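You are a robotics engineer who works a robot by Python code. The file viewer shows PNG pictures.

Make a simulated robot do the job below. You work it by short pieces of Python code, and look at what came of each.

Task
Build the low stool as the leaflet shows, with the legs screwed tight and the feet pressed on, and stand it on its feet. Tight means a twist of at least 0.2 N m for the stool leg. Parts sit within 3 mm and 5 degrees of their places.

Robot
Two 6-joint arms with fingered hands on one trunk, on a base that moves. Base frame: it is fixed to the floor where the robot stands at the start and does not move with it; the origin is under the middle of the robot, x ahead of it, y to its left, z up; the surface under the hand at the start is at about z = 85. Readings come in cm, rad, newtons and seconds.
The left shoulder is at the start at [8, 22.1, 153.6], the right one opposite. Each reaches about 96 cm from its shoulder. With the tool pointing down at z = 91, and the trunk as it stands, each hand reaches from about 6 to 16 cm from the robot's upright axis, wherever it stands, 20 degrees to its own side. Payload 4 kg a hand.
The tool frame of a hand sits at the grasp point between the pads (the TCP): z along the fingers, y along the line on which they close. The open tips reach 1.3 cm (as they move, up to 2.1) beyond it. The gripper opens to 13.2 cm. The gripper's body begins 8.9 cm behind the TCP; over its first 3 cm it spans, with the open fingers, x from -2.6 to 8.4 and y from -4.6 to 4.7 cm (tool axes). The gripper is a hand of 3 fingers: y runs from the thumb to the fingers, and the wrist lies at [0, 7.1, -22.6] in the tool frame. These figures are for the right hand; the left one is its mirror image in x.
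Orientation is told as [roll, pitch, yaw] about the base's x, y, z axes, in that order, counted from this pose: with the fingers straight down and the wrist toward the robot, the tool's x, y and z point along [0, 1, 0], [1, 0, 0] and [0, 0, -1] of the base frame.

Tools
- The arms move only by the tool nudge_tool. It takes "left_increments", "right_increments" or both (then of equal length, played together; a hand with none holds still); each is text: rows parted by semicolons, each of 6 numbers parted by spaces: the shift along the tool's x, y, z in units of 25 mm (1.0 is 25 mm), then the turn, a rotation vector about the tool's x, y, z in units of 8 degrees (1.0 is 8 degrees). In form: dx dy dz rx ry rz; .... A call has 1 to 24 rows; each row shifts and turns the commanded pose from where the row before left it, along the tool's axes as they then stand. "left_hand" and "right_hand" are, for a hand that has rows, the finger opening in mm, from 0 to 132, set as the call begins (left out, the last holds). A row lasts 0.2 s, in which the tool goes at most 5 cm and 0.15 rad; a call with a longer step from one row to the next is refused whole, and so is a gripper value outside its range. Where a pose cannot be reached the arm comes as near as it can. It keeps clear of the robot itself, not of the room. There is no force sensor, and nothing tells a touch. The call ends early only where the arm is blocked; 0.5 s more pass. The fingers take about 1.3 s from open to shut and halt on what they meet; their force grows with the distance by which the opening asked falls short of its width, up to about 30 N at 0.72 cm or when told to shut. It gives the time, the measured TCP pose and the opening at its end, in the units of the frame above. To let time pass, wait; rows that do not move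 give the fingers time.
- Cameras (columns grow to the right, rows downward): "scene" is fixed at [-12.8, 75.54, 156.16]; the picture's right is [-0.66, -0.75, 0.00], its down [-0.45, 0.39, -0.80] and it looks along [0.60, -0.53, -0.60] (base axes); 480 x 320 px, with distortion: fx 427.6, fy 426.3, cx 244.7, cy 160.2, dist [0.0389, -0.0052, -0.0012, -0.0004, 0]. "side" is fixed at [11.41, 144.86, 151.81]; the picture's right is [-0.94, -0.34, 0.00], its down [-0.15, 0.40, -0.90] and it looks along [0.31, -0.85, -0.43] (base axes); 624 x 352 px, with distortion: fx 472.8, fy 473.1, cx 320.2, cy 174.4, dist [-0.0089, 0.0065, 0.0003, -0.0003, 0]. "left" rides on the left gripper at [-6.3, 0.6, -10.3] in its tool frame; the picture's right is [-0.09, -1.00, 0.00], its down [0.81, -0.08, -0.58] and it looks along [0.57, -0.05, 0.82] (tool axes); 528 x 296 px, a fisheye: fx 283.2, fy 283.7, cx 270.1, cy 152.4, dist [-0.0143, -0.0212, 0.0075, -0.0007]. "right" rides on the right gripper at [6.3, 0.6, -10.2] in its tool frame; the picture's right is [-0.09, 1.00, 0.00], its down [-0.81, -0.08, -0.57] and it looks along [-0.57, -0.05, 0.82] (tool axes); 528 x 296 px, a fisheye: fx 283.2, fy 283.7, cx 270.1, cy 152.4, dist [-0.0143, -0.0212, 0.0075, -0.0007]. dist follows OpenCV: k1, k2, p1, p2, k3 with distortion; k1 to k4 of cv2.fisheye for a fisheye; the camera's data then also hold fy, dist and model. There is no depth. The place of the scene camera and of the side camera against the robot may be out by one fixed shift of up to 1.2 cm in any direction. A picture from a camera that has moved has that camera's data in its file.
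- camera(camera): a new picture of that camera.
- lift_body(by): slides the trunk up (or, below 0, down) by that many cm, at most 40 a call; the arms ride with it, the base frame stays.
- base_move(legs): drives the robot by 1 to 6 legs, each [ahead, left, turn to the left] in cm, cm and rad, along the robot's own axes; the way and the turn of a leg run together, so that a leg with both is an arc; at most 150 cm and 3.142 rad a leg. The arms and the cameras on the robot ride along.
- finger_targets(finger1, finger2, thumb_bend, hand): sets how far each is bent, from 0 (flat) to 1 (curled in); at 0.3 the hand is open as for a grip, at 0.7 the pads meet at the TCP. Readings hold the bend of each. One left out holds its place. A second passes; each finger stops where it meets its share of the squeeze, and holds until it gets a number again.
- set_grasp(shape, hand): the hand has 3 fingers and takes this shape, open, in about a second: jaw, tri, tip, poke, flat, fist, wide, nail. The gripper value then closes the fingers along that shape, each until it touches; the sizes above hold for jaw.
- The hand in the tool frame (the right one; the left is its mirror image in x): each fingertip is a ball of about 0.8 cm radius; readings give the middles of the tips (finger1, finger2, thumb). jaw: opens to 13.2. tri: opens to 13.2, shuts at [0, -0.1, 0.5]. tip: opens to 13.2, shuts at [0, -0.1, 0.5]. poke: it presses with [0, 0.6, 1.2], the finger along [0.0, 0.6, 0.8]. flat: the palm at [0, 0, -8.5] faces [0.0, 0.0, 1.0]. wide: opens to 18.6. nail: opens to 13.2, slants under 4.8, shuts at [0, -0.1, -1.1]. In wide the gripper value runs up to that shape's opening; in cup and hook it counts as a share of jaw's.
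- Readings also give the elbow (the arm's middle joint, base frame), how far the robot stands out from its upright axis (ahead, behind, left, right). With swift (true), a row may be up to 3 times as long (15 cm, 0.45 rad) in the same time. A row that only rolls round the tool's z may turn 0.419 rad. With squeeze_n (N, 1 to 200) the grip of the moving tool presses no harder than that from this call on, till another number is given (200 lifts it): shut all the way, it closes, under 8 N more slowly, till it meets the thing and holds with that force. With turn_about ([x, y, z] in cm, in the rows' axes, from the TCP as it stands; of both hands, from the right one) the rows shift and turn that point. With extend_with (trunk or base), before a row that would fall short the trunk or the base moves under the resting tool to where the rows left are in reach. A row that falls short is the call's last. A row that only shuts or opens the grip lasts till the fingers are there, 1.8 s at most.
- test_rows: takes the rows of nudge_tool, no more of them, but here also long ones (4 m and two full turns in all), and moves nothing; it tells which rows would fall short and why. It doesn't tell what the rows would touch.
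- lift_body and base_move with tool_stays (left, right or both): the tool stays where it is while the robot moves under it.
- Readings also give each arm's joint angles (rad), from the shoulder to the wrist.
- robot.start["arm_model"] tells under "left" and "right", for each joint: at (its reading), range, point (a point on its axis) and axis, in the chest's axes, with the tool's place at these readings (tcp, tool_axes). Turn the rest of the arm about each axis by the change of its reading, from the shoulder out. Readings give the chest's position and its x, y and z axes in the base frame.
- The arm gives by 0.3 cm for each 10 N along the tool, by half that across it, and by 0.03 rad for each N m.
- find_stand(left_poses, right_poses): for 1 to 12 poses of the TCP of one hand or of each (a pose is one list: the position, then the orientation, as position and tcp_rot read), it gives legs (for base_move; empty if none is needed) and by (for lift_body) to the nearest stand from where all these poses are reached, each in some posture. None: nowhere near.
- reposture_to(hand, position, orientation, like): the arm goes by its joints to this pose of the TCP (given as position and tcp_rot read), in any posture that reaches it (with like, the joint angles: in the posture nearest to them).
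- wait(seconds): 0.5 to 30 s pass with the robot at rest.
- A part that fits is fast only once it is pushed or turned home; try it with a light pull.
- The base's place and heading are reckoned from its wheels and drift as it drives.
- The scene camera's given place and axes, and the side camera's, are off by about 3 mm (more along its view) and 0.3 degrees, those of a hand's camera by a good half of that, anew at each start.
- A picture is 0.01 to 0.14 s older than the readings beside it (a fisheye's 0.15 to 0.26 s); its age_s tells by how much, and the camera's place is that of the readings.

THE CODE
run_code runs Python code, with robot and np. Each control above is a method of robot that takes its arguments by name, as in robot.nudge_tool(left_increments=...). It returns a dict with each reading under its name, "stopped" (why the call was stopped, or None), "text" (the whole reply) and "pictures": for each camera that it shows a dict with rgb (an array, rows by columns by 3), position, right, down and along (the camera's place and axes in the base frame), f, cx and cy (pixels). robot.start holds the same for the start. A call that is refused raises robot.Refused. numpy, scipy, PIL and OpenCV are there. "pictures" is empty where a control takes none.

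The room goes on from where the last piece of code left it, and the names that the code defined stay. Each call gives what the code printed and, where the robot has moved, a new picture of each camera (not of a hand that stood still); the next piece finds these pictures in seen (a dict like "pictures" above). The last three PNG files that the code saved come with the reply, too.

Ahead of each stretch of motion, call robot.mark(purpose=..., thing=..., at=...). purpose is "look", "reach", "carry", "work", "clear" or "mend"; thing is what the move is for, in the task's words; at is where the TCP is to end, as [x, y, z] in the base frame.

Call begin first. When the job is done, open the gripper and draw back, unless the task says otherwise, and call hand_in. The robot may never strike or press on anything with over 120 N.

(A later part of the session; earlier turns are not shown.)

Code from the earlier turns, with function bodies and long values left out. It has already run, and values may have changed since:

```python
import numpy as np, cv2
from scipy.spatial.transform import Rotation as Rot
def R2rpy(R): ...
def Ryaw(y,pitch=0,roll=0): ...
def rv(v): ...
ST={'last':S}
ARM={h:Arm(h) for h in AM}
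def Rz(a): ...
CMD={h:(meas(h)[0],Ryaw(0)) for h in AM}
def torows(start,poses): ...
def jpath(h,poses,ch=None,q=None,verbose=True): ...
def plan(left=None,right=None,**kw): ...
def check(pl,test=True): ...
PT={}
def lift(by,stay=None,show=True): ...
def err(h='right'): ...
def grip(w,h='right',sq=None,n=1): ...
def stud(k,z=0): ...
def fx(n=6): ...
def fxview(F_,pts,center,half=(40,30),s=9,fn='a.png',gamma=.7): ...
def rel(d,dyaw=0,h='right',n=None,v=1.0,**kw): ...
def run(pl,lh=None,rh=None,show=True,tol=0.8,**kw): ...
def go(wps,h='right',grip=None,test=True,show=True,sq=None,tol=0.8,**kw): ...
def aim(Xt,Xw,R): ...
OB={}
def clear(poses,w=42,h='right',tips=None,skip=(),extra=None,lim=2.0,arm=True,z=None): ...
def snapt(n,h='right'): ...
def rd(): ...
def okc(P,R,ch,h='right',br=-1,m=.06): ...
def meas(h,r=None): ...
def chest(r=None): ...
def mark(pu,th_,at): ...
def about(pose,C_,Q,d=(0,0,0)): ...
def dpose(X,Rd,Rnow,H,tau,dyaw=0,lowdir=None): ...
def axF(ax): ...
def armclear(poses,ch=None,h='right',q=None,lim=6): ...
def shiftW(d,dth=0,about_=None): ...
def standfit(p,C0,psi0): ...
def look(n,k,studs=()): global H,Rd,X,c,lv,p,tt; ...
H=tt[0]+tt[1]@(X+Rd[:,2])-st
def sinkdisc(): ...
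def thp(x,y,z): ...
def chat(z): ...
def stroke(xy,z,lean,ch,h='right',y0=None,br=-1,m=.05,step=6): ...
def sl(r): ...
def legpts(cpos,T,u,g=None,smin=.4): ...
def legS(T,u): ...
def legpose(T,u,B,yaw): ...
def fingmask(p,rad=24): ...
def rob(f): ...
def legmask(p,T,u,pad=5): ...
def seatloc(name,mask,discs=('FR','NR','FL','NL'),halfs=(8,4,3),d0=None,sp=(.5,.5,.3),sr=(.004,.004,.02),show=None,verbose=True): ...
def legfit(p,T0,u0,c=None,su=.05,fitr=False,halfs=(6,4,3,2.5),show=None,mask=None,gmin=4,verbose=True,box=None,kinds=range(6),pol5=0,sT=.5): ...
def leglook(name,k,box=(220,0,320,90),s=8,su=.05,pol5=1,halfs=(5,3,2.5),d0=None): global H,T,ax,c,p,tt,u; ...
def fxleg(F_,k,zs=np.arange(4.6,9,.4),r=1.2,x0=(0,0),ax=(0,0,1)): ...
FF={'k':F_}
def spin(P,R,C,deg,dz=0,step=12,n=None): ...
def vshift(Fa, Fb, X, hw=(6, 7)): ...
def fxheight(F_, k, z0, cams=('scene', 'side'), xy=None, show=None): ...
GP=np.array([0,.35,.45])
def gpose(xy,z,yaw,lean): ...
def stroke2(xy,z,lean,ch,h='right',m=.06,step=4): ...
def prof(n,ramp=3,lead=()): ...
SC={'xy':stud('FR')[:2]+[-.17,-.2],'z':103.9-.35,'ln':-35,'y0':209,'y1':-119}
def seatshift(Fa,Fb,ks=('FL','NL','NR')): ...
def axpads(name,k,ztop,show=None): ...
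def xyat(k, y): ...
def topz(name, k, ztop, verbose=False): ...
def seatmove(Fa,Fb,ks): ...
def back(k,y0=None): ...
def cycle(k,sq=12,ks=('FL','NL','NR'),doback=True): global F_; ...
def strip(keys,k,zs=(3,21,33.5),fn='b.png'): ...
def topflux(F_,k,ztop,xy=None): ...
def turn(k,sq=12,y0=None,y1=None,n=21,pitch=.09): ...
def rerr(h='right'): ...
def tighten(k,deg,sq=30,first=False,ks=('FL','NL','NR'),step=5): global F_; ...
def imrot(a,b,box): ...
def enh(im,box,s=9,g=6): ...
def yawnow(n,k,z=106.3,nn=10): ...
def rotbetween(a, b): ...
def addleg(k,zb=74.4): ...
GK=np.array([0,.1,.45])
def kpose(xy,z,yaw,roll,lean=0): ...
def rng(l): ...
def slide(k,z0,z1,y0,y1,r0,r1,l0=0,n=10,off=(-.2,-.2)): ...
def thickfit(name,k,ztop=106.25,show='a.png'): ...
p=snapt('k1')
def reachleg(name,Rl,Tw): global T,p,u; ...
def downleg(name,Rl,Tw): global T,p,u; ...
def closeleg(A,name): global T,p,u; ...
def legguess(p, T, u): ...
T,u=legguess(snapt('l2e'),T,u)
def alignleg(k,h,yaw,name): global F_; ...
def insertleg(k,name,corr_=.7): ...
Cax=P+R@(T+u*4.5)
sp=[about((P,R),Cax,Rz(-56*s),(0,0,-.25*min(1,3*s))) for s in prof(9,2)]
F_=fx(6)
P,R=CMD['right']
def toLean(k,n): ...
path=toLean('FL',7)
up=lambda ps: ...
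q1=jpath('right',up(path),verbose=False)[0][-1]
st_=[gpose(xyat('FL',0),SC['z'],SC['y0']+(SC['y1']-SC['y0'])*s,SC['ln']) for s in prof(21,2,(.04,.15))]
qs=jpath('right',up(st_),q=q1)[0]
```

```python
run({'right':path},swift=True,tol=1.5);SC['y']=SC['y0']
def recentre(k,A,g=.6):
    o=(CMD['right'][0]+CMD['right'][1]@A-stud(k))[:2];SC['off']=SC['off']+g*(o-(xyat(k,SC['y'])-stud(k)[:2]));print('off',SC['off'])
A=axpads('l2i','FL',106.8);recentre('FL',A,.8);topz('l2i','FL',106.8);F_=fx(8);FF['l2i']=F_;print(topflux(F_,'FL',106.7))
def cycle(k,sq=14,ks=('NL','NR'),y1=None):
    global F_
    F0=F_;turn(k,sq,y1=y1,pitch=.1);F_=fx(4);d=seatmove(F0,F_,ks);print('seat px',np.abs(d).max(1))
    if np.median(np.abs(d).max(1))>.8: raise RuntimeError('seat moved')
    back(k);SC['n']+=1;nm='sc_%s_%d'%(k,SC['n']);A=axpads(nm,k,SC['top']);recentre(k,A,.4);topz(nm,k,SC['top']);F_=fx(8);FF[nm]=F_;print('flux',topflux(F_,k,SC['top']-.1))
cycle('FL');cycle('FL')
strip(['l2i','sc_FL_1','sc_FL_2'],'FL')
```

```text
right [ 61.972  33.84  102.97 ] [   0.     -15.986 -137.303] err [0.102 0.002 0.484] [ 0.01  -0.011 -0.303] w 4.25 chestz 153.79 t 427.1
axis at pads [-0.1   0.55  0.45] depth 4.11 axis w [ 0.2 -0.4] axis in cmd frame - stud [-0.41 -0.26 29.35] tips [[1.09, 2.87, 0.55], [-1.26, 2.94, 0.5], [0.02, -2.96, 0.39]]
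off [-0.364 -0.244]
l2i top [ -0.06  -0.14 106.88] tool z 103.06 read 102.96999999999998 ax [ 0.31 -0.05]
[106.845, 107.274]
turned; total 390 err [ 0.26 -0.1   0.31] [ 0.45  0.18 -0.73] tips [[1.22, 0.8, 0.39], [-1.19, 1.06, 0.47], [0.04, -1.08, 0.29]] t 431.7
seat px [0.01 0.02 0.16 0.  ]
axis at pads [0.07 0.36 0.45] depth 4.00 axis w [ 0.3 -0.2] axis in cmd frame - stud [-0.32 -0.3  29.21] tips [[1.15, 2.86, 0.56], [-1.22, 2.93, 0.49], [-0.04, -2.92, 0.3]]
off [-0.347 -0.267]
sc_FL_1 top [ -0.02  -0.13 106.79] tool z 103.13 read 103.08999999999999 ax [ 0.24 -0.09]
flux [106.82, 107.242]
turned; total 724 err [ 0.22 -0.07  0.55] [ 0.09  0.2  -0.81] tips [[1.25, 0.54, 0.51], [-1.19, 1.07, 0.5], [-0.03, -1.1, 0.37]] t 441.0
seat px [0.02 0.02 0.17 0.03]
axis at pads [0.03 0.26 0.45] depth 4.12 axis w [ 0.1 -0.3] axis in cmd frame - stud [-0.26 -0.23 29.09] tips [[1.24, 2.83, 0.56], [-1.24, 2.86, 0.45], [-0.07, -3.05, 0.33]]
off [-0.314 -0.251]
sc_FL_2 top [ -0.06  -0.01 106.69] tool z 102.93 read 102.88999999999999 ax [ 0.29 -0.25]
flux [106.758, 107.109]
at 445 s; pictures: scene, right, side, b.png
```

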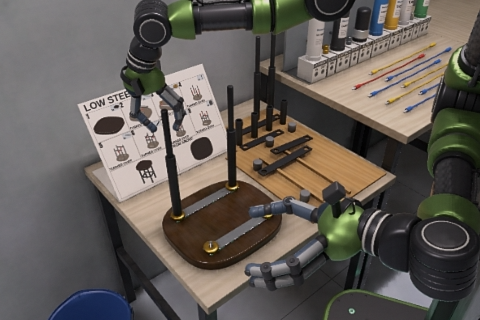

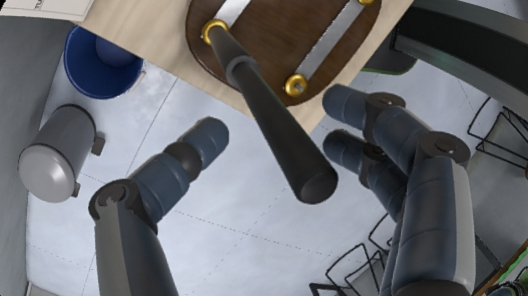

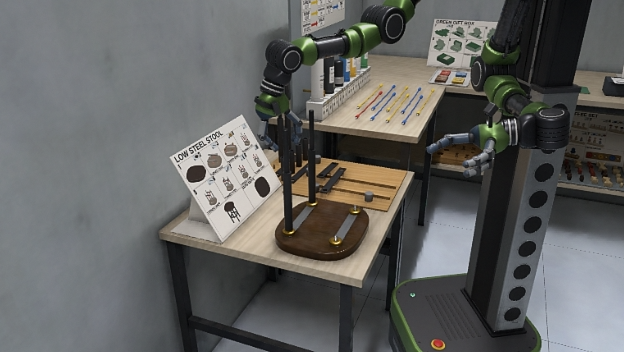

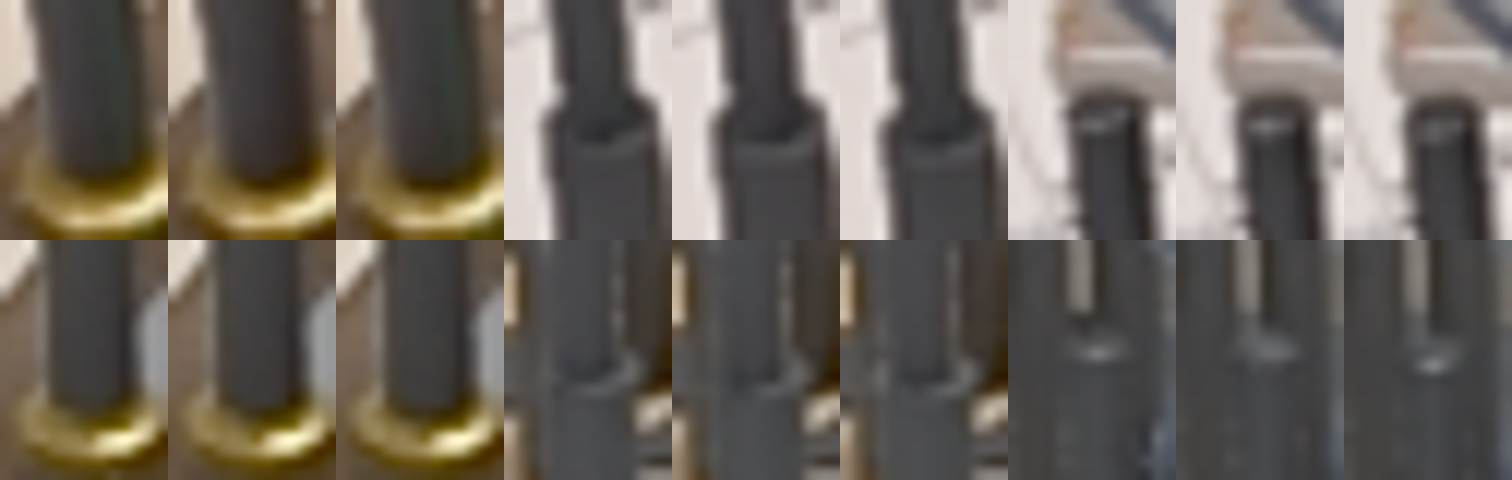

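```python
for i in range(3): cycle('FL')
strip(['sc_FL_2','sc_FL_3','sc_FL_4','sc_FL_5'],'FL',zs=(2,20.5,33.3))
```

```text
turned; total 1058 err [ 0.25 -0.01  0.55] [ 0.02  0.17 -0.57] tips [[1.27, 0.55, 0.55], [-1.16, 1.15, 0.47], [0.04, -1.12, 0.29]] t 450.1
seat px [0.01 0.   0.13 0.01]
axis at pads [0.07 0.49 0.45] depth 4.14 axis w [-0.1 -0.4] axis in cmd frame - stud [-0.37 -0.39 29.06] tips [[1.24, 2.84, 0.58], [-1.24, 2.86, 0.49], [-0.01, -2.89, 0.47]]
off [-0.337 -0.309]
sc_FL_3 top [  0.01  -0.   106.55] tool z 102.71 read 102.74999999999999 ax [ 0.16 -0.22]
flux [106.621, 107.066]
turned; total 1392 err [0.16 0.02 0.45] [-0.12 -0.19 -0.28] tips [[1.19, 0.72, 0.59], [-1.16, 1.1, 0.47], [0.03, -1.16, 0.38]] t 459.2
seat px [0.01 0.01 0.06 0.02]
axis at pads [-0.02  0.36  0.45] depth 4.13 axis w [ 0.2 -0.3] axis in cmd frame - stud [-0.36 -0.3  28.93] tips [[1.18, 2.98, 0.47], [-1.18, 2.91, 0.57], [-0.02, -2.96, 0.4]]
off [-0.345 -0.304]
sc_FL_4 top [ -0.01  -0.12 106.52] tool z 102.73 read 102.74999999999999 ax [ 0.24 -0.08]
flux [106.514, 106.983]
turned; total 1726 err [ 0.28 -0.02  0.45] [-0.29  0.17 -0.36] tips [[1.2, 0.45, 0.45], [-1.16, 1.08, 0.57], [-0.05, -1.22, 0.33]] t 468.4
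seat px [0.09 0.08 0.17 0.03]
axis at pads [0.06 0.4  0.45] depth 4.20 axis w [-0.  -0.5] axis in cmd frame - stud [-0.34 -0.38 28.85] tips [[1.22, 2.94, 0.48], [-1.21, 2.92, 0.46], [-0.1, -2.87, 0.38]]
off [-0.342 -0.336]
sc_FL_5 top [  0.03  -0.03 106.43] tool z 102.55 read 102.46999999999998 ax [ 0.15 -0.24]
flux [106.365, 106.65]
at 473 s; pictures: scene, right, side, b.png
```

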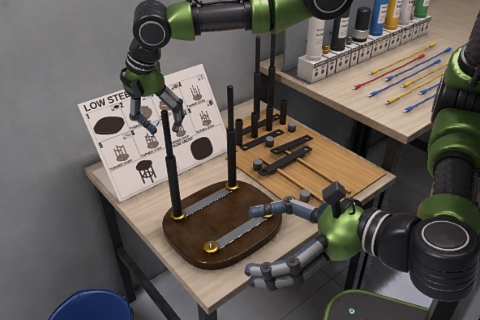

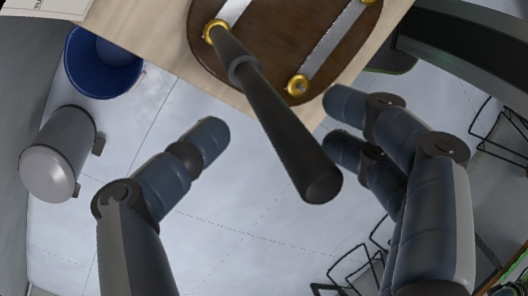

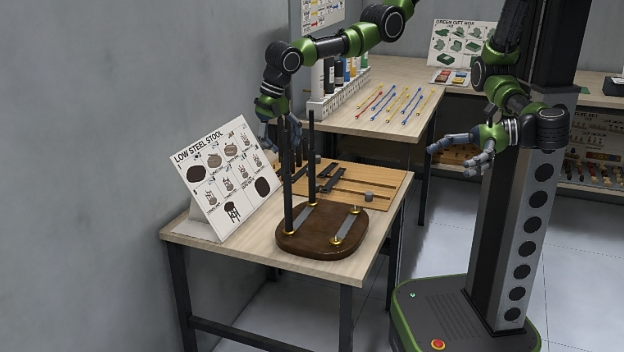

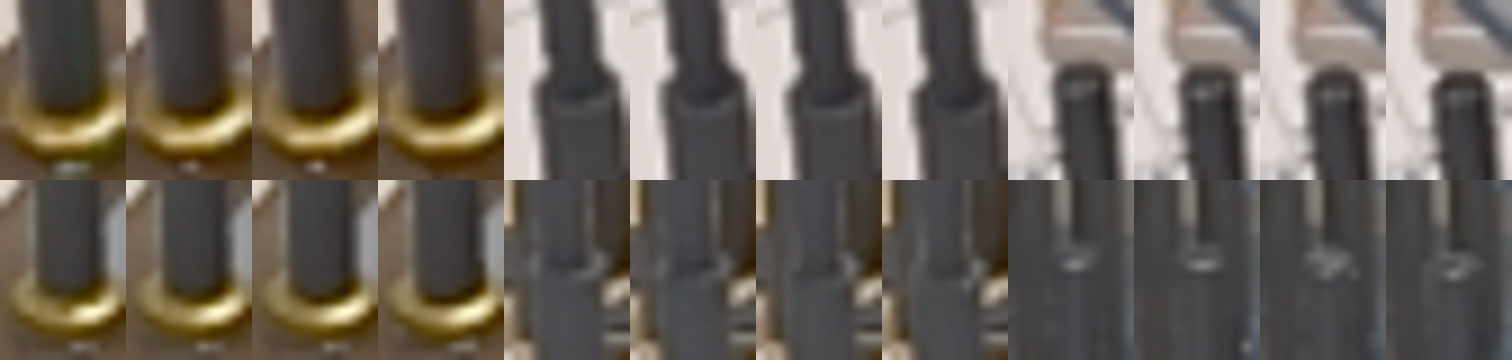

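```python
F0=F_;turn('FL',14,pitch=.07);F_=fx(4);print(seatmove(F0,F_,('NL','NR')).tolist())
OB.pop('LFL');OB.pop('TFL');addleg('FL')
def backslide(k,yend,roll=-58,zk=90.3-.3,ymid=None,n1=13,n2=10,off=None):
    # wind back round the leg's top, then roll and slide down to the thick part
    y1=SC['y'];ymid=yend if ymid is None else ymid;off=SC['off'] if off is None else off;out=[];xy=stud(k)[:2]+off
    for s in prof(n1,2,(.02,.15)):
        out.append(gpose(xy,SC['z'],y1+(ymid-y1)*s,SC['ln']))
    out=out[:-1]
    for s in prof(n2,2):
        f=min(1,s*1.15);g=s**1.5;R_=Ryaw(ymid+(yend-ymid)*s,SC['ln']*(1-s)**1.5,roll*f)
        out.append((aim(GP+(GK-GP)*s,np.r_[xy,SC['z']+(zk-SC['z'])*g],R_),R_))
    return out
up=lambda ps,o=(.3,.3,.45):[(a+o,b) for a,b in ps]
for ye,ym in ((160,160),(160,130),(165,120)):
    path=backslide('FL',ye,roll=-55,ymid=ym,n1=15,n2=11);qs,mm,mj,bad=jpath('right',up(path));print('min elbow',min(q[3] for q in qs));clear(up(path),w=46,lim=4);armclear(up(path),lim=8)
jpath('right',[kpose(stud('FL')[:2],90.5,y,-55) for y in range(165,120,-5)],q=qs[-1]);print([round(float(okc(*kpose(stud('FL')[:2],90.5,y,-55),chest())[3]),2) if okc(*kpose(stud('FL')[:2],90.5,y,-55),chest()) is not None else None for y in range(185,120,-5)])
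```

```text
turned; total 2060 err [0.14 0.13 0.41] [ 0.02  0.17 -0.45] tips [[1.22, 0.83, 0.56], [-1.26, 1.2, 0.5], [-0.04, -0.99, 0.32]] t 477.6
[[0.01, 0.0], [0.0, 0.0], [-0.16, -0.13], [0.02, -0.01]]
right n 25 min margin 0.12 maxstep 0.44 bad [] qend [-0.528  0.295  0.     0.923 -1.272 -0.576 -0.471]
min elbow 0.5633817056550652
clear: [('LFL', (1.06, 22, (-1.2, 3.2, 0.5))), ('TFL', (1.25, 7, (1.2, 3.2, 0.5)))]
 arm: [('TFR', (3.8, 22)), ('TFL', (6.2, 19)), ('LFR', (6.3, 24))]
right n 25 min margin 0.11 maxstep 0.39 bad [] qend [-0.528  0.295  0.     0.923 -1.272 -0.576 -0.471]
min elbow 0.5634422386703966
clear: [('LFL', (1.06, 22, (-1.2, 3.2, 0.5))), ('TFL', (1.25, 8, (1.2, 3.2, 0.5)))]
 arm: [('TFR', (3.9, 24)), ('TFL', (6.2, 19)), ('LFR', (6.3, 24))]
right n 25 min margin 0.11 maxstep 0.37 bad [] qend [-0.49   0.288  0.     0.933 -1.247 -0.464 -0.55 ]
min elbow 0.5633430013591361
clear: [('LFL', (1.06, 22, (-1.2, 3.2, 0.5))), ('TFL', (1.25, 8, (1.2, 3.2, 0.5))), ('TFR', (3.89, 24, (0.0, 1.0, -14.0)))]
 arm: [('TFR', (2.7, 24)), ('LFR', (5.4, 24)), ('TFL', (6.2, 19))]
right n 9 min margin 0.49 maxstep 0.14 bad [8] qend [-0.715  0.543  0.     0.52  -1.26  -1.157 -0.037]
[0.85, 0.89, 0.92, 0.93, 0.93, 0.92, 0.9, 0.87, 0.82, 0.75, 0.66, 0.52, None]
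at 478 s; pictures: scene, right, side
```

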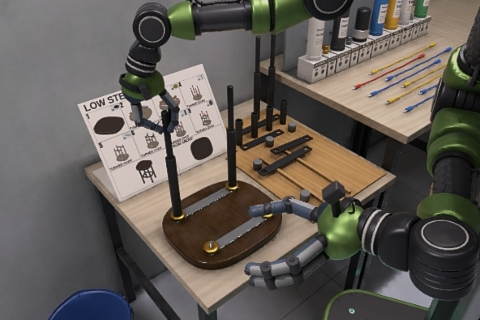

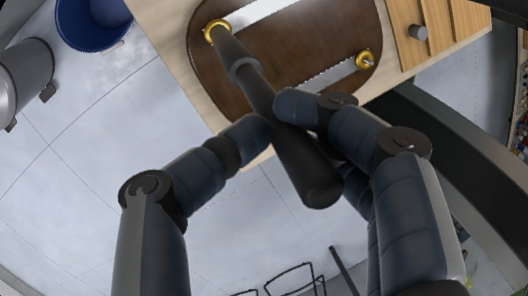

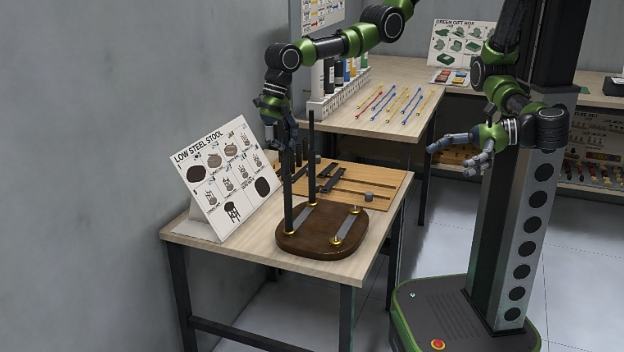

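```python
path=backslide('FL',156,roll=-54,ymid=130,n1=15,n2=12);qs,mm,mj,bad=jpath('right',up(path));armclear(up(path),lim=8);assert not bad and mj<.42
mark('reach','second leg, thick part',path[-1][0])
run({'right':path[:14]},rh=46,swift=True,tol=1.5,show=False)
A=axpads('l2j','FL',106.35);topz('l2j','FL',106.35)
run({'right':path[14:]},swift=True,tol=1.5)
xyk=thickfit('k2','FL')
```

```text
right n 26 min margin 0.11 maxstep 0.39 bad [] qend [-0.559  0.309  0.     0.913 -1.252 -0.673 -0.456]
 arm: [('TFR', (5.0, 25)), ('TFL', (6.1, 19)), ('LFR', (7.2, 25))]
axis at pads [-0.18  0.29  0.45] depth 4.19 axis w [-0.2 -0.3] axis in cmd frame - stud [-0.16 -0.28 28.75] tips [[1.18, 3.12, 0.57], [-1.16, 3.08, 0.47], [0.03, -3.03, 0.44]]
l2j top [  0.11  -0.02 106.33] tool z 102.5 read 102.58999999999999 ax [-0.24 -0.3 ]
right [61.425 32.948 90.81 ] [-54.202  -0.057 155.536] err [ 0.09  -0.066  0.545] [ 0.208 -0.031 -0.464] w 4.52 chestz 153.85 t 483.9
axis nearest the grip point [-0.02  0.15  0.48] offset world [-0.03  0.05  0.  ] in cmd frame - stud [-0.38 -0.28] n 56
at 484 s; pictures: scene, right, side, a.png
```

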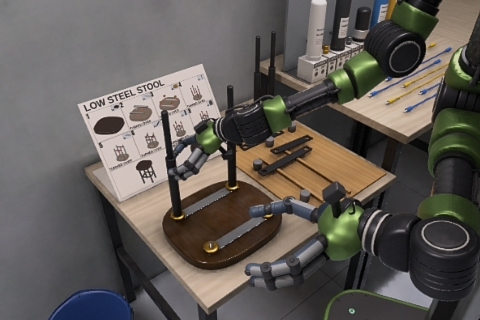

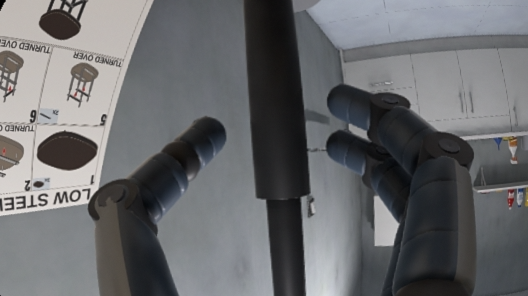

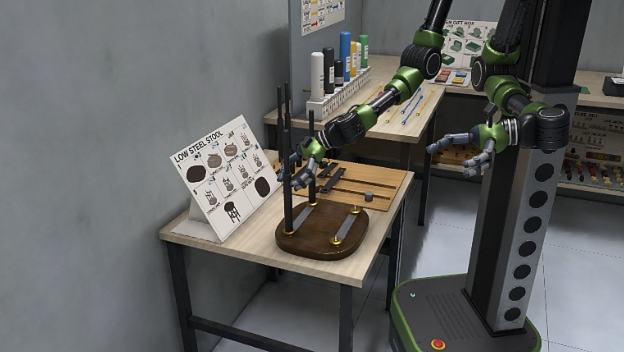

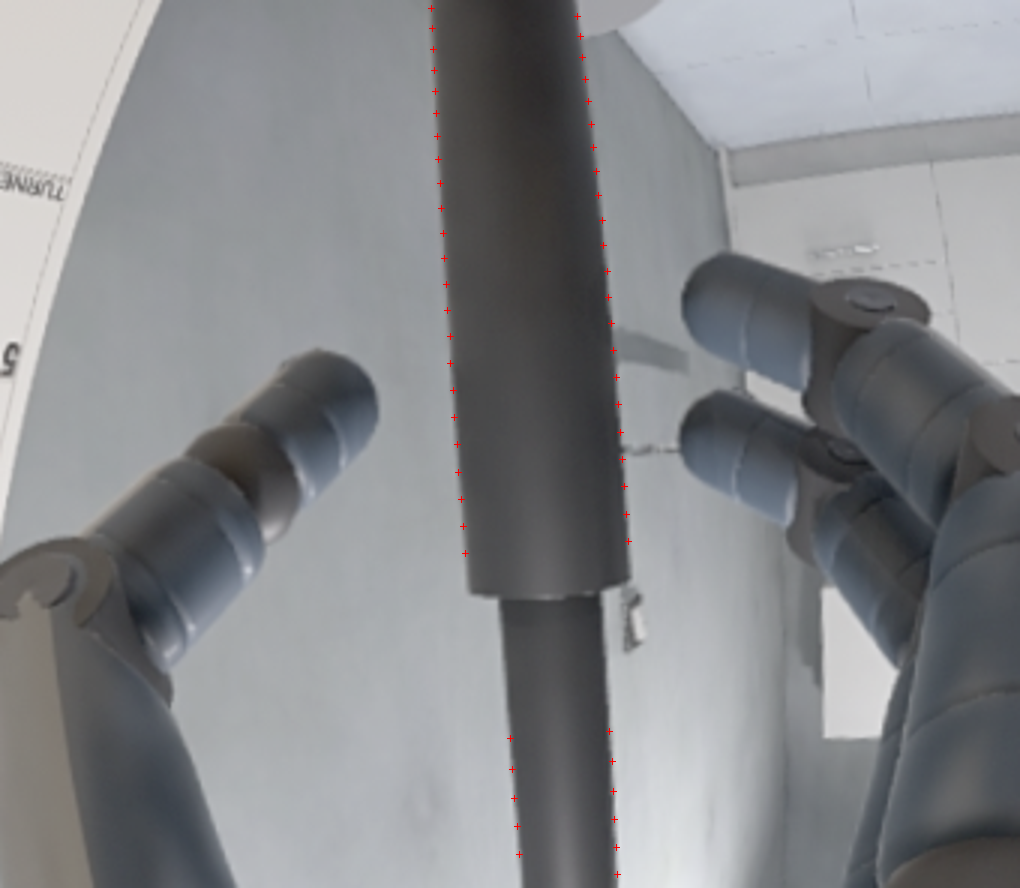

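```python
def finaltight(k,xyk,deg,ks,deeper=0):
    global F_
    F0=fx(4);e0=rerr();P,R=CMD['right'];d=R[:,2]*[1,1,0];P=P+d/np.linalg.norm(d)*deeper
    mark('work','leg, tightened',P)
    run({'right':[(P,R)]},rh=0,squeeze_n=200,tol=1.5,show=False)
    if deeper:grip(0)
    run({'right':spin(P,R,np.r_[xyk,90],-deg,n=int(np.ceil(deg/3.5)))},tol=1.5)
    e1=rerr();p1=err();print('lag',e1-e0,ST['last']['right_fingertips']);F_=fx(4);print(seatmove(F0,F_,ks).tolist())
    mark('clear','leg',CMD['right'][0])
    grip(50,n=1);print('spring-back',rerr()-e1,err()-p1)
finaltight('FL',xyk,23,('NL','NR'),deeper=.15)
```

```text
right [61.504 33.099 90.64 ] [-54.145  -0.229 155.479] err [ 0.109 -0.053  0.375] [ 0.226  0.15  -0.521] w 1.81 chestz 153.8 t 485.7
tips [[1.17, 1.9, 0.47], [-1.14, 1.8, 0.48], [-0.08, -1.64, 0.3]] bend [0.64, 0.64, 0.65]
right [61.454 33.109 90.63 ] [-53.915   0.172 132.79 ] err [ 0.175 -0.051  0.365] [-0.184 -0.055 -0.21 ] w 1.85 chestz 153.74 t 487.6
lag [-0.39 -0.02  0.25] [[1.21, 1.82, 0.46], [-1.23, 1.67, 0.46], [0.05, -1.6, 0.36]]
[[0.0, -0.04], [-0.04, -0.01], [-0.11, 0.04], [0.03, -0.01]]
right [61.294 33.268 91.   ] [-54.087   0.057 132.389] err [0.015 0.108 0.735] [ 0.017 -0.103 -0.611] w 4.99 chestz 153.94 t 488.9
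tips [[1.2, 3.28, 0.58], [-1.22, 3.25, 0.58], [0.03, -3.51, 0.46]] bend [0.55, 0.55, 0.55]
spring-back [ 0.2  -0.05 -0.4 ] [-0.16  0.16  0.37]
at 489 s; pictures: scene, right, side
```

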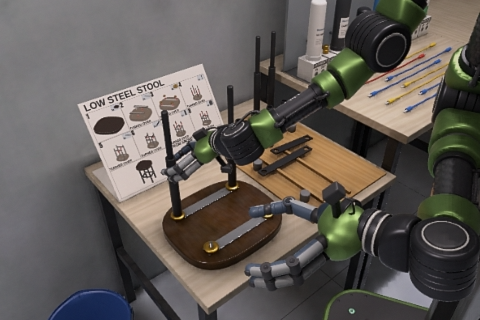

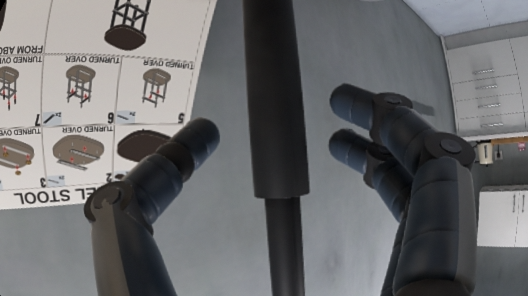

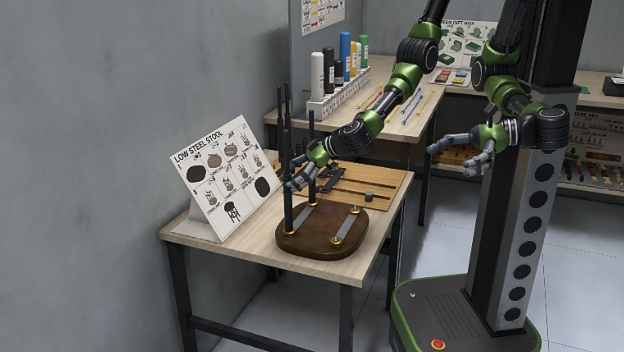

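```python
mark('clear','second leg',CMD['right'][0]+[0,0,4.3])
lift(4.3)
P,R=CMD['right'];Rl=Ryaw(160)
Pl=np.r_[PT['leg3'][:2]+[-.2,.45],105.2]
wps=[(P-R[:,2]*6,R,2.),(np.array([55.5,24,110.]),Ryaw(140,0,-35),4),(np.array([70,0,112.]),Ryaw(150,0,-15)),(Pl+[-7,4,3.5],Ryaw(158,0,-3)),(Pl,Rl)]
pl=plan(right=wps,v=4.5);print(len(pl['right']));check(pl);clear(pl['right'][1:],w=46,lim=5);armclear(pl['right'],lim=10)
clear([(Pl+[0,0,-7],Rl)],w=44,lim=5,skip=('leg3',))
```

```text
left [ 16.73   46.151 114.36 ] [-76.031  -0.115 137.603] err [-0.3    0.079  0.99 ] [-0.077 -0.085  0.115] w 9.94 chestz 157.79 t 490.0
right [61.374 33.148 95.08 ] [-54.087   0.057 132.389] err [ 0.095 -0.011  0.965] [ 0.017 -0.103 -0.611] w 4.99 chestz 157.79 t 490.0
20
right n 20 min margin 0.34 maxstep 0.28 bad [] qend [ 0.447  0.513  0.     1.185 -0.302 -1.066 -2.666]
every row is in reach
right fingertips at the last pose, as now bent (base frame): [[84.6, -19.9, 105.8], [85.4, -17.6, 105.7], [91.3, -21.1, 105.9]]
clear: [('leg3', (1.97, 18, (0.0, -3.2, 0.4))), ('TFL', (2.63, 0, (-1.2, 3.2, 0.5))), ('TFR', (3.26, 5, (0.0, -3.2, 0.4))), ('LFL', (3.78, 0, (1.2, 3.2, 0.5)))]
 arm: []
clear: [('leg4', (4.9, 0, (0.0, -4.1, -2.1)))]
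at 490 s; pictures: scene, right, left, side
```

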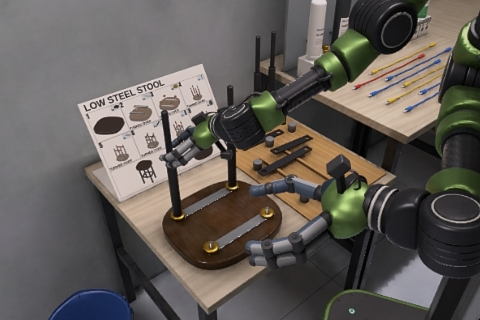

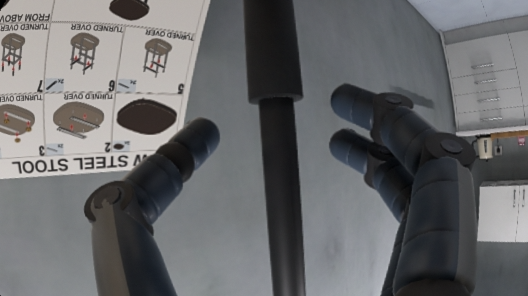

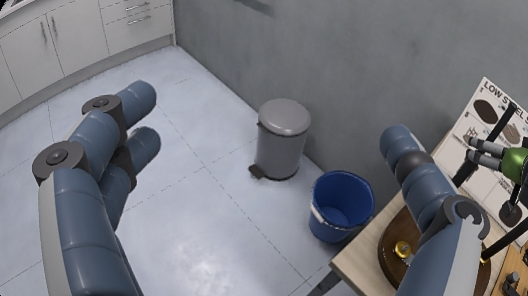

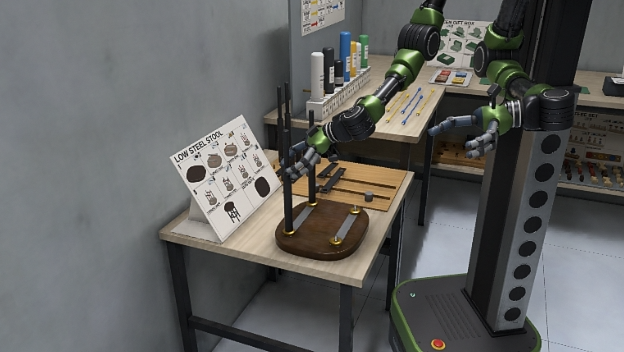

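```python
CMD['right']=(CMD['right'][0]+[0,0,.9],CMD['right'][1]);CMD['left']=meas('left')
P,R=CMD['right'];Pl=np.r_[PT['leg3'][:2]+[-.2,.45],105.6]
wps=[(P-R[:,2]*6,R,2.),(np.array([55.5,24,111.]),Ryaw(140,0,-35),4),(np.array([70,0,112.5]),Ryaw(150,0,-15)),(Pl+[-7,4,3.5],Ryaw(158,0,-3)),(Pl,Rl)]
mark('reach','third leg',Pl+[0,0,-7])
go(wps,v=4.5,grip=43)
Tw=reachleg('l3',Rl,PT['leg3']+[-.27,.41,.08])
F_=fx(8);FF['x']=F_;print(topflux(F_,'FL',106.3),topflux(F_,'FR',106.3))
```

```text
right [ 87.832 -19.633 105.85 ] [ -0.115   0.057 159.49 ] err [-0.46  -0.264  0.25 ] [ 0.088 -0.093 -0.51 ] w 4.26 chestz 157.78 t 494.5
leg top [-0.28 -0.39  3.2 ] axis [ 0.006 -0.003  1.   ] bottom [-0.08 -0.49 35.05] sd [0.04 0.01 0.07] r 1.202 0.782 res [(46, -0.01), (30, -0.12), (11, 0.17), (9, 0.98), (9, 0.04), (9, 0.0)]
top [ 88.303 -19.507 102.651]
[106.266, 106.812] [106.13, 106.19]
at 494 s; pictures: scene, right, side, a.png
```

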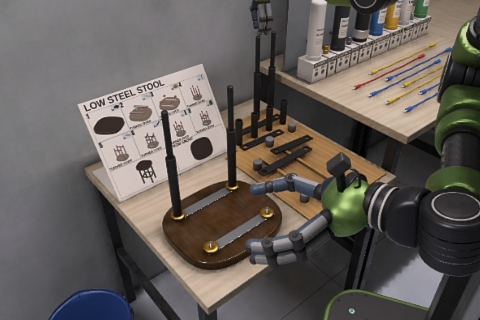

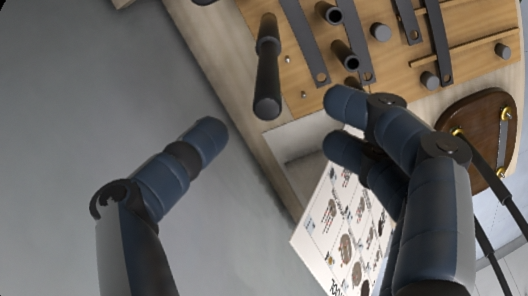

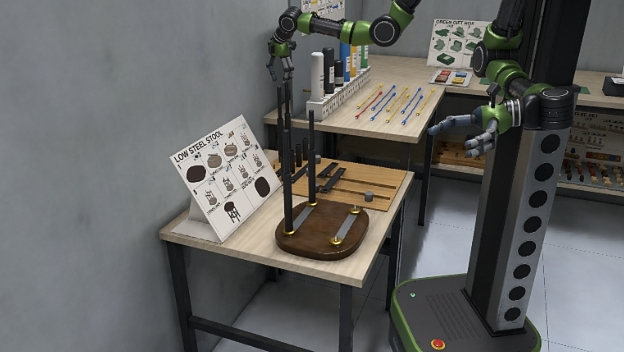

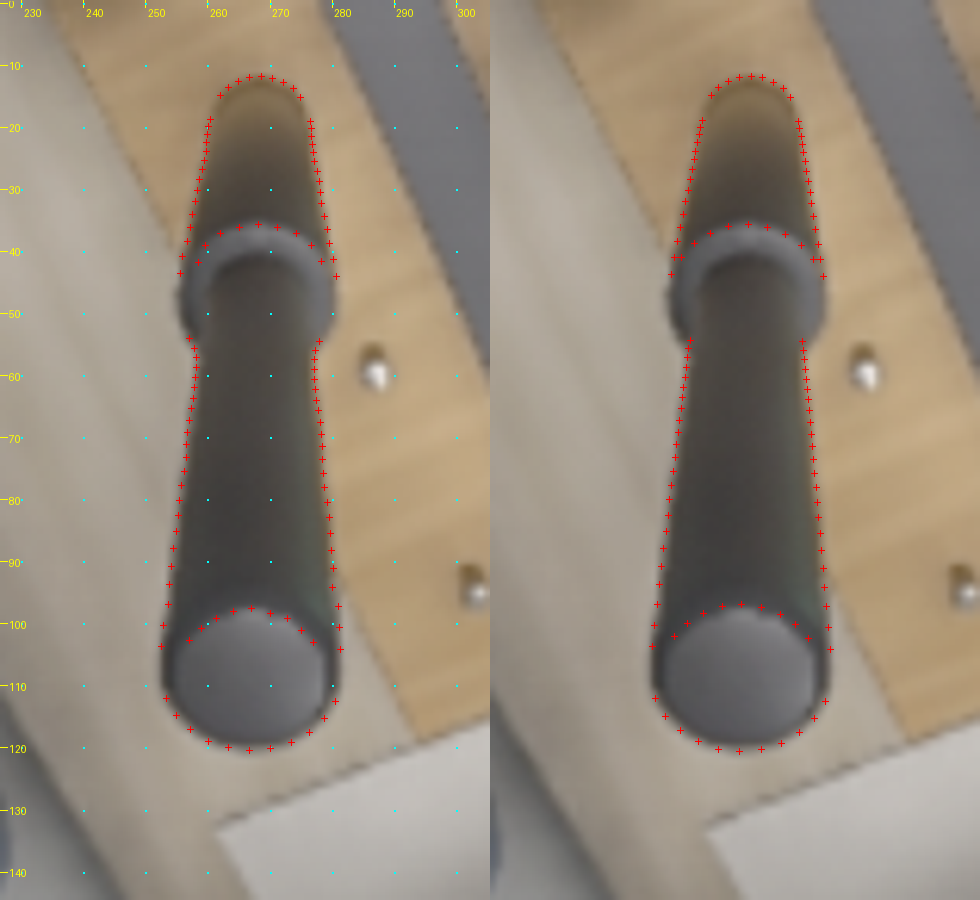

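```python
def resync(h='right',g=1.0):
    P,R=meas(h);CMD[h]=(CMD[h][0]+g*(P-CMD[h][0]),rv(g*Rot.from_matrix(R@CMD[h][1].T).as_rotvec())@CMD[h][1])
resync(g=.9)
A=downleg('l3',Rl,Tw)
def closeleg(A,name):
    global T,u,p
    P,R=CMD['right'];d=R@np.array([A[0]+.04,A[1]-.3,0]);print('correction',d)
    if np.linalg.norm(d)>.22: rel(d,v=.3);P,R=CMD['right'];d*=0
    run({'right':[(P+d,R)]},rh=0,squeeze_n=30)
    p=snapt(name+'d');T,u=legfit(p,T,u,su=.02,halfs=(8,4,3,2.5),mask=fingmask(p));print('axis at pads',T+u*(0.45-T[2]),p['tips'])
closeleg(A,'l3')
OB.pop('leg3',None)
P,R=CMD['right']
ue=np.array([0,-.075,1.]);ue/=np.linalg.norm(ue);Te=np.array([-.1,.55,.45])-ue*(.45-T[2])
Pa,Ra=legpose(Te,ue,stud('NL',3)+[-.2,-.2,1.7],235)
wps=[(P+[0,0,13.5],R,3),(np.array([72,-12,P[2]+13.5]),Ryaw(175)),(np.array([53,3,110.]),Ryaw(205,-2),7),(np.array([50,22,109.]),Ryaw(228,-3),5),(Pa+[.7,-3,2.0],Ra,2),(Pa,Ra)]
pl=plan(right=wps,v=3.3,acc=.45,v0=.7,v1=.3);check(pl);clear(pl['right'][2:],w=7,extra=legS(T,u),lim=5);armclear(pl['right'],lim=10);print(len(pl['right']),Pa)
```

```text
right [ 88.603 -19.741  98.69 ] [  0.      0.057 159.948] err [ 0.079 -0.028  0.059] [-0.013 -0.061 -0.093] w 4.26 chestz 157.78 t 496.8
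leg top [-0.1   0.57 -4.05] axis [0.002 0.001 1.   ] bottom [-0.04  0.61 27.8 ] sd [0.03 0.   0.03] r 1.203 0.783 res [(46, -0.03), (30, -0.13), (11, 0.6), (9, 1.28), (9, 0.06), (9, 0.04)]
axis at pads [-0.089  0.578  0.45 ]
correction [-0.244  0.141  0.   ]
right [ 88.412 -19.551  98.7  ] [  0.      0.057 159.948] err [0.133 0.02  0.069] [-0.013 -0.061 -0.093] w 4.26 chestz 157.78 t 497.5
right [ 88.422 -19.571  98.65 ] [  0.     -0.057 159.948] err [0.143 0.    0.019] [ 0.027  0.046 -0.093] w 0.67 chestz 157.78 t 500.3
leg top [ 0.07  0.71 -4.15] axis [-0.001 -0.02   1.   ] bottom [ 0.03  0.08 27.69] sd [0.03 0.01 0.03] r 1.203 0.781 res [(17, -0.02), (30, -0.13), (11, 0.66), (9, 1.15), (9, -0.03), (9, 0.08)]
axis at pads [0.067 0.617 0.449] [[1.26, 1.29, 0.51], [-1.22, 0.81, 0.42], [-0.03, -0.71, 0.27]]
right n 32 min margin 0.10 maxstep 0.14 bad [] qend [-0.711  0.442  0.     1.315 -0.168 -1.158 -2.856]
every row is in reach
right fingertips at the last pose, as now bent (base frame): [[47.5, 32.0, 104.7], [45.9, 33.8, 104.8], [47.7, 34.4, 104.9]]
clear: [('stNL', (1.86, 29, (0.0, 0.1, 26.9))), ('discNL', (3.05, 29, (0.0, 0.1, 26.9))), ('sl3', (3.92, 6, (0.0, 0.1, 26.9))), ('tray', (4.08, 0, (0.0, 0.1, 26.9))), ('b4', (4.13, 0, (0.0, 0.1, 26.9))), ('seat', (4.5, 29, (0.0, 0.1, 26.9))), ('table', (4.56, 0, (0.0, 0.1, 26.9))), ('leg4', (4.7, 0, (1.2, 1.2, 0.5))), ('sl2', (4.88, 7, (0.0, 0.1, 26.9)))]
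 arm: []
32 [ 46.949  33.996 105.205]
at 500 s; pictures: scene, right, side, a.png
```

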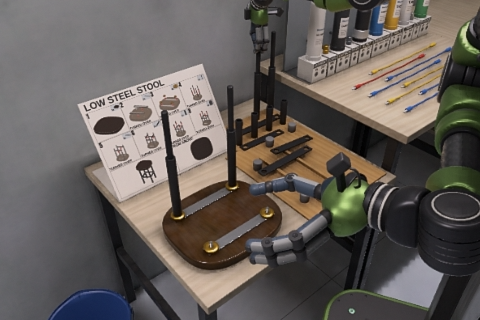

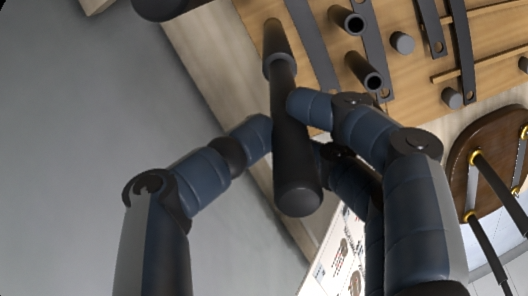

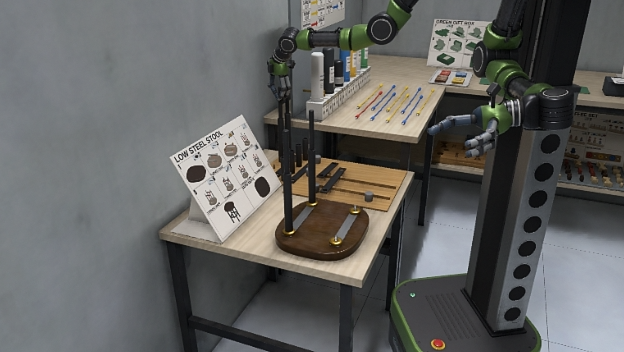

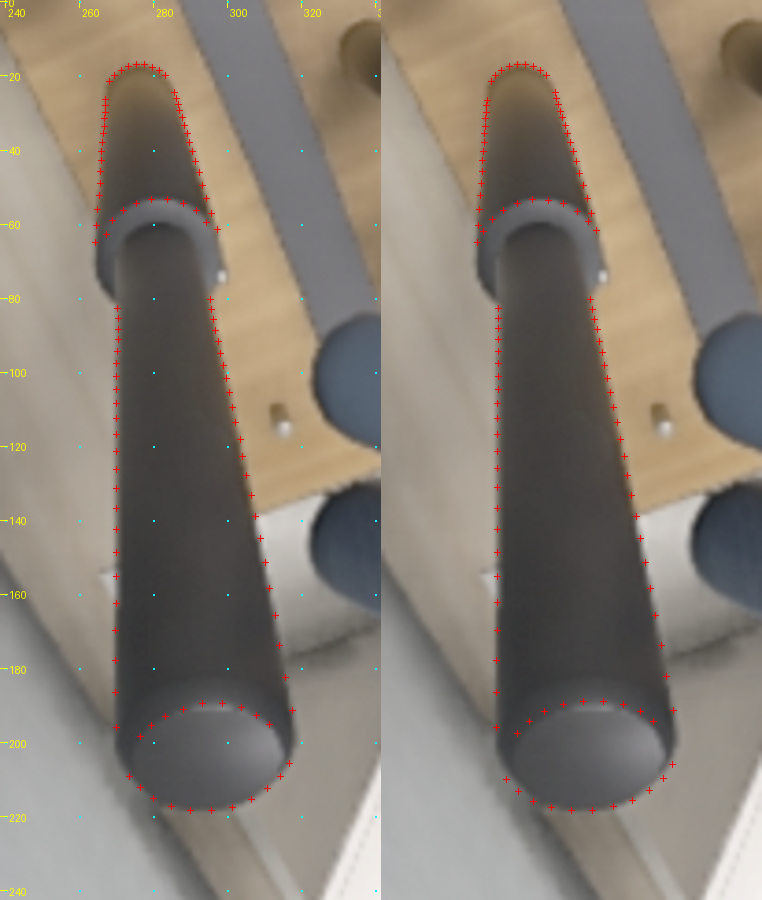

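```python
mark('carry','third leg',Pa-[0,0,2.5])
go(wps,v=3.3,acc=.45,v0=.7,v1=.3)
T,u=legguess(snapt('l3e'),T,u)
B=leglook('l3e','NL',pol5=0)
F_=fx(6);fxview(F_,[B,stud('NL',3)],stud('NL',4),half=(16,18),s=20,fn='b.png',gamma=.6)
```

```text
right [ 47.002  33.941 105.08 ] [   0.057   -4.24  -125.041] err [ 0.053 -0.055 -0.125] [ 0.008 -0.075 -0.037] w 0.66 chestz 157.82 t 508.9
leg top [ 0.11  0.91 -4.13] axis [-0.009 -0.07   0.998] bottom [-0.16 -1.31 27.64] sd [0.04 0.01 0.03] r 1.204 0.782 res [(14, -0.0), (30, -0.4), (11, 0.36), (5, 1.52), (9, 0.02), (9, 0.1)]
loc l3e n 45 0 med 0.05 d [ 0.18  0.36 -0.17] [ 0.08 -0.03  0.5 ] tool [ 47.04  34.15 105.  ] [   0.1   -4.2 -124.6]
bottom-stud [-0.21 -0.16  1.48] top-stud xy [ 0.05 -0.18] tilt deg [-0.48  0.04]
at 509 s; pictures: scene, right, side, a.png, b.png
```

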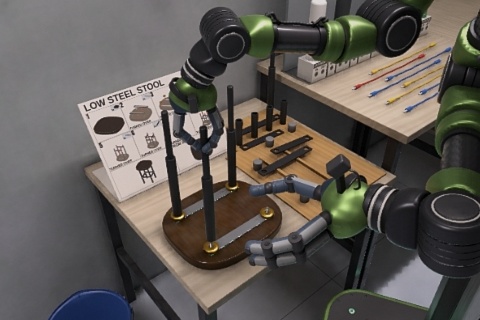

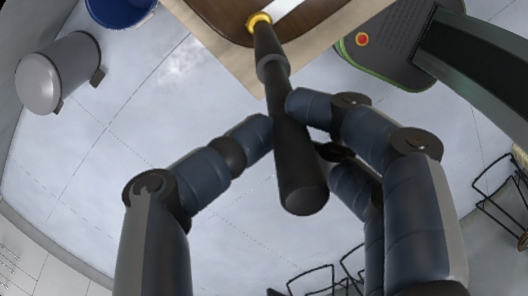

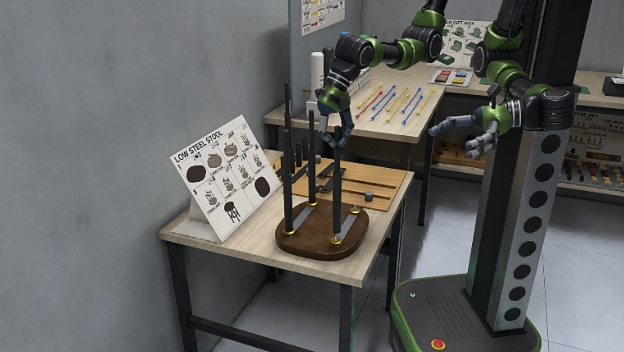

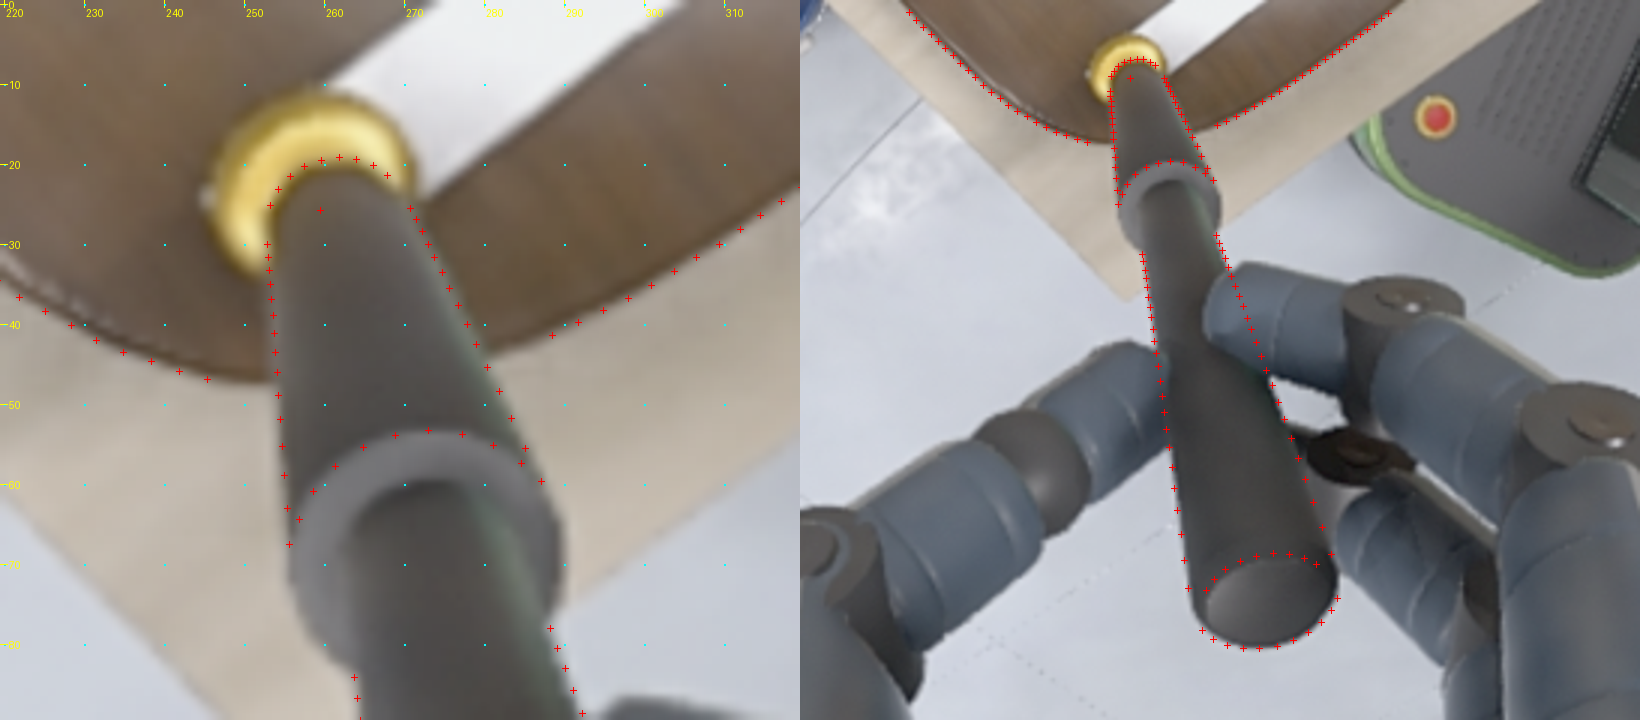

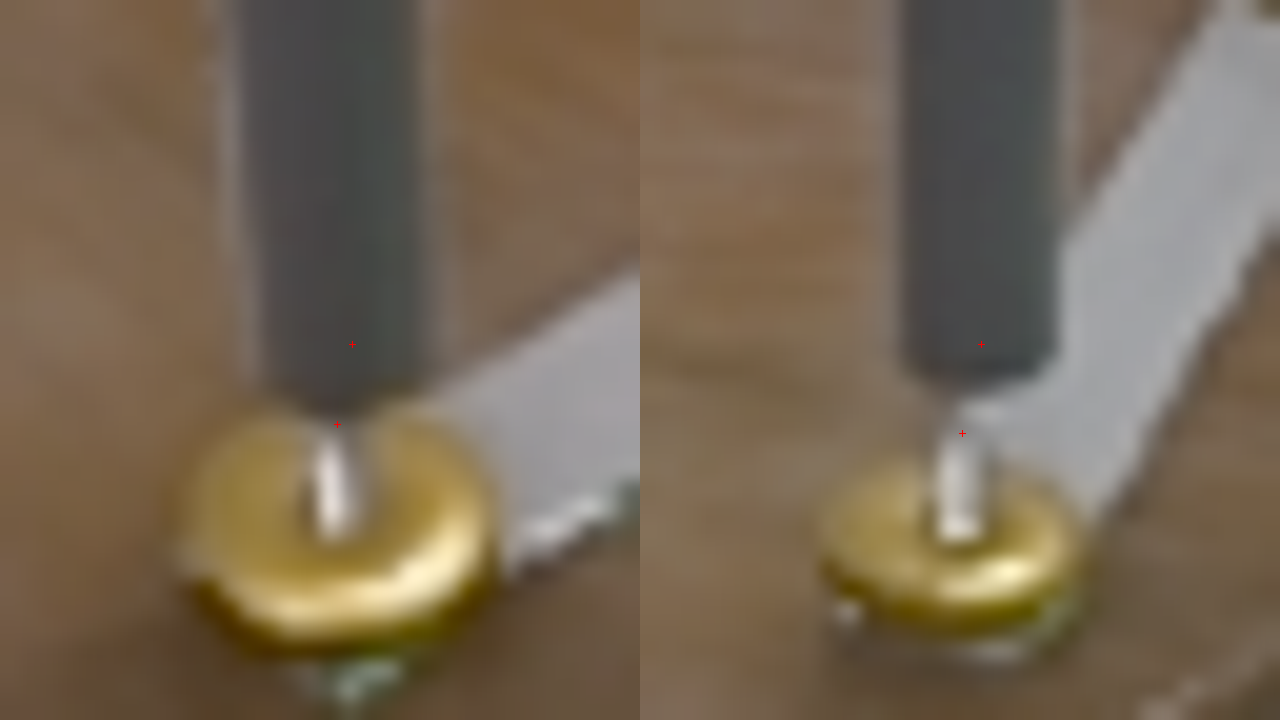

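```python
B=leglook('l3e','NL',pol5=0)
alignleg('NL',.5,235,'l3f')
```

```text
leg top [ 0.11  0.91 -4.13] axis [-0.009 -0.07   0.998] bottom [-0.16 -1.31 27.64] sd [0.04 0.01 0.03] r 1.204 0.782 res [(14, -0.01), (30, -0.4), (11, 0.37), (5, 1.54), (9, 0.01), (9, 0.1)]
loc l3e n 45 0 med 0.06 d [ 0.18  0.36 -0.17] [ 0.08 -0.03  0.5 ] tool [ 47.04  34.15 105.  ] [   0.1   -4.2 -124.6]
bottom-stud [-0.21 -0.16  1.48] top-stud xy [ 0.05 -0.18] tilt deg [-0.48  0.04]
right [ 46.931  34.211 104.11 ] [   0.63    -4.469 -125.672] err [-0.003  0.041 -0.118] [-0.465  0.068 -0.193] w 0.61 chestz 157.82 t 510.2
leg top [ 0.08  0.8  -4.09] axis [-0.008 -0.051  0.999] bottom [-0.19 -0.81 27.72] sd [0.04 0.01 0.04] r 1.204 0.781 res [(16, -0.07), (30, -0.52), (11, 0.47), (9, 1.19), (9, -0.01), (9, 0.29)]
loc l3f n 47 0 med 0.06 d [ 0.36  0.25 -0.05] [ 0.04 -0.07  0.41] tool [ 47.08  34.34 104.06] [   0.6   -4.3 -125.1]
bottom-stud [-0.28 -0.55  0.51] top-stud xy [0.09 0.14] tilt deg [-0.67 -1.25]
fixed cams: leg axis - stud [-0.36 -0.37] dr -0.05 n 38
at 510 s; pictures: scene, right, side, a.png, b.png
```

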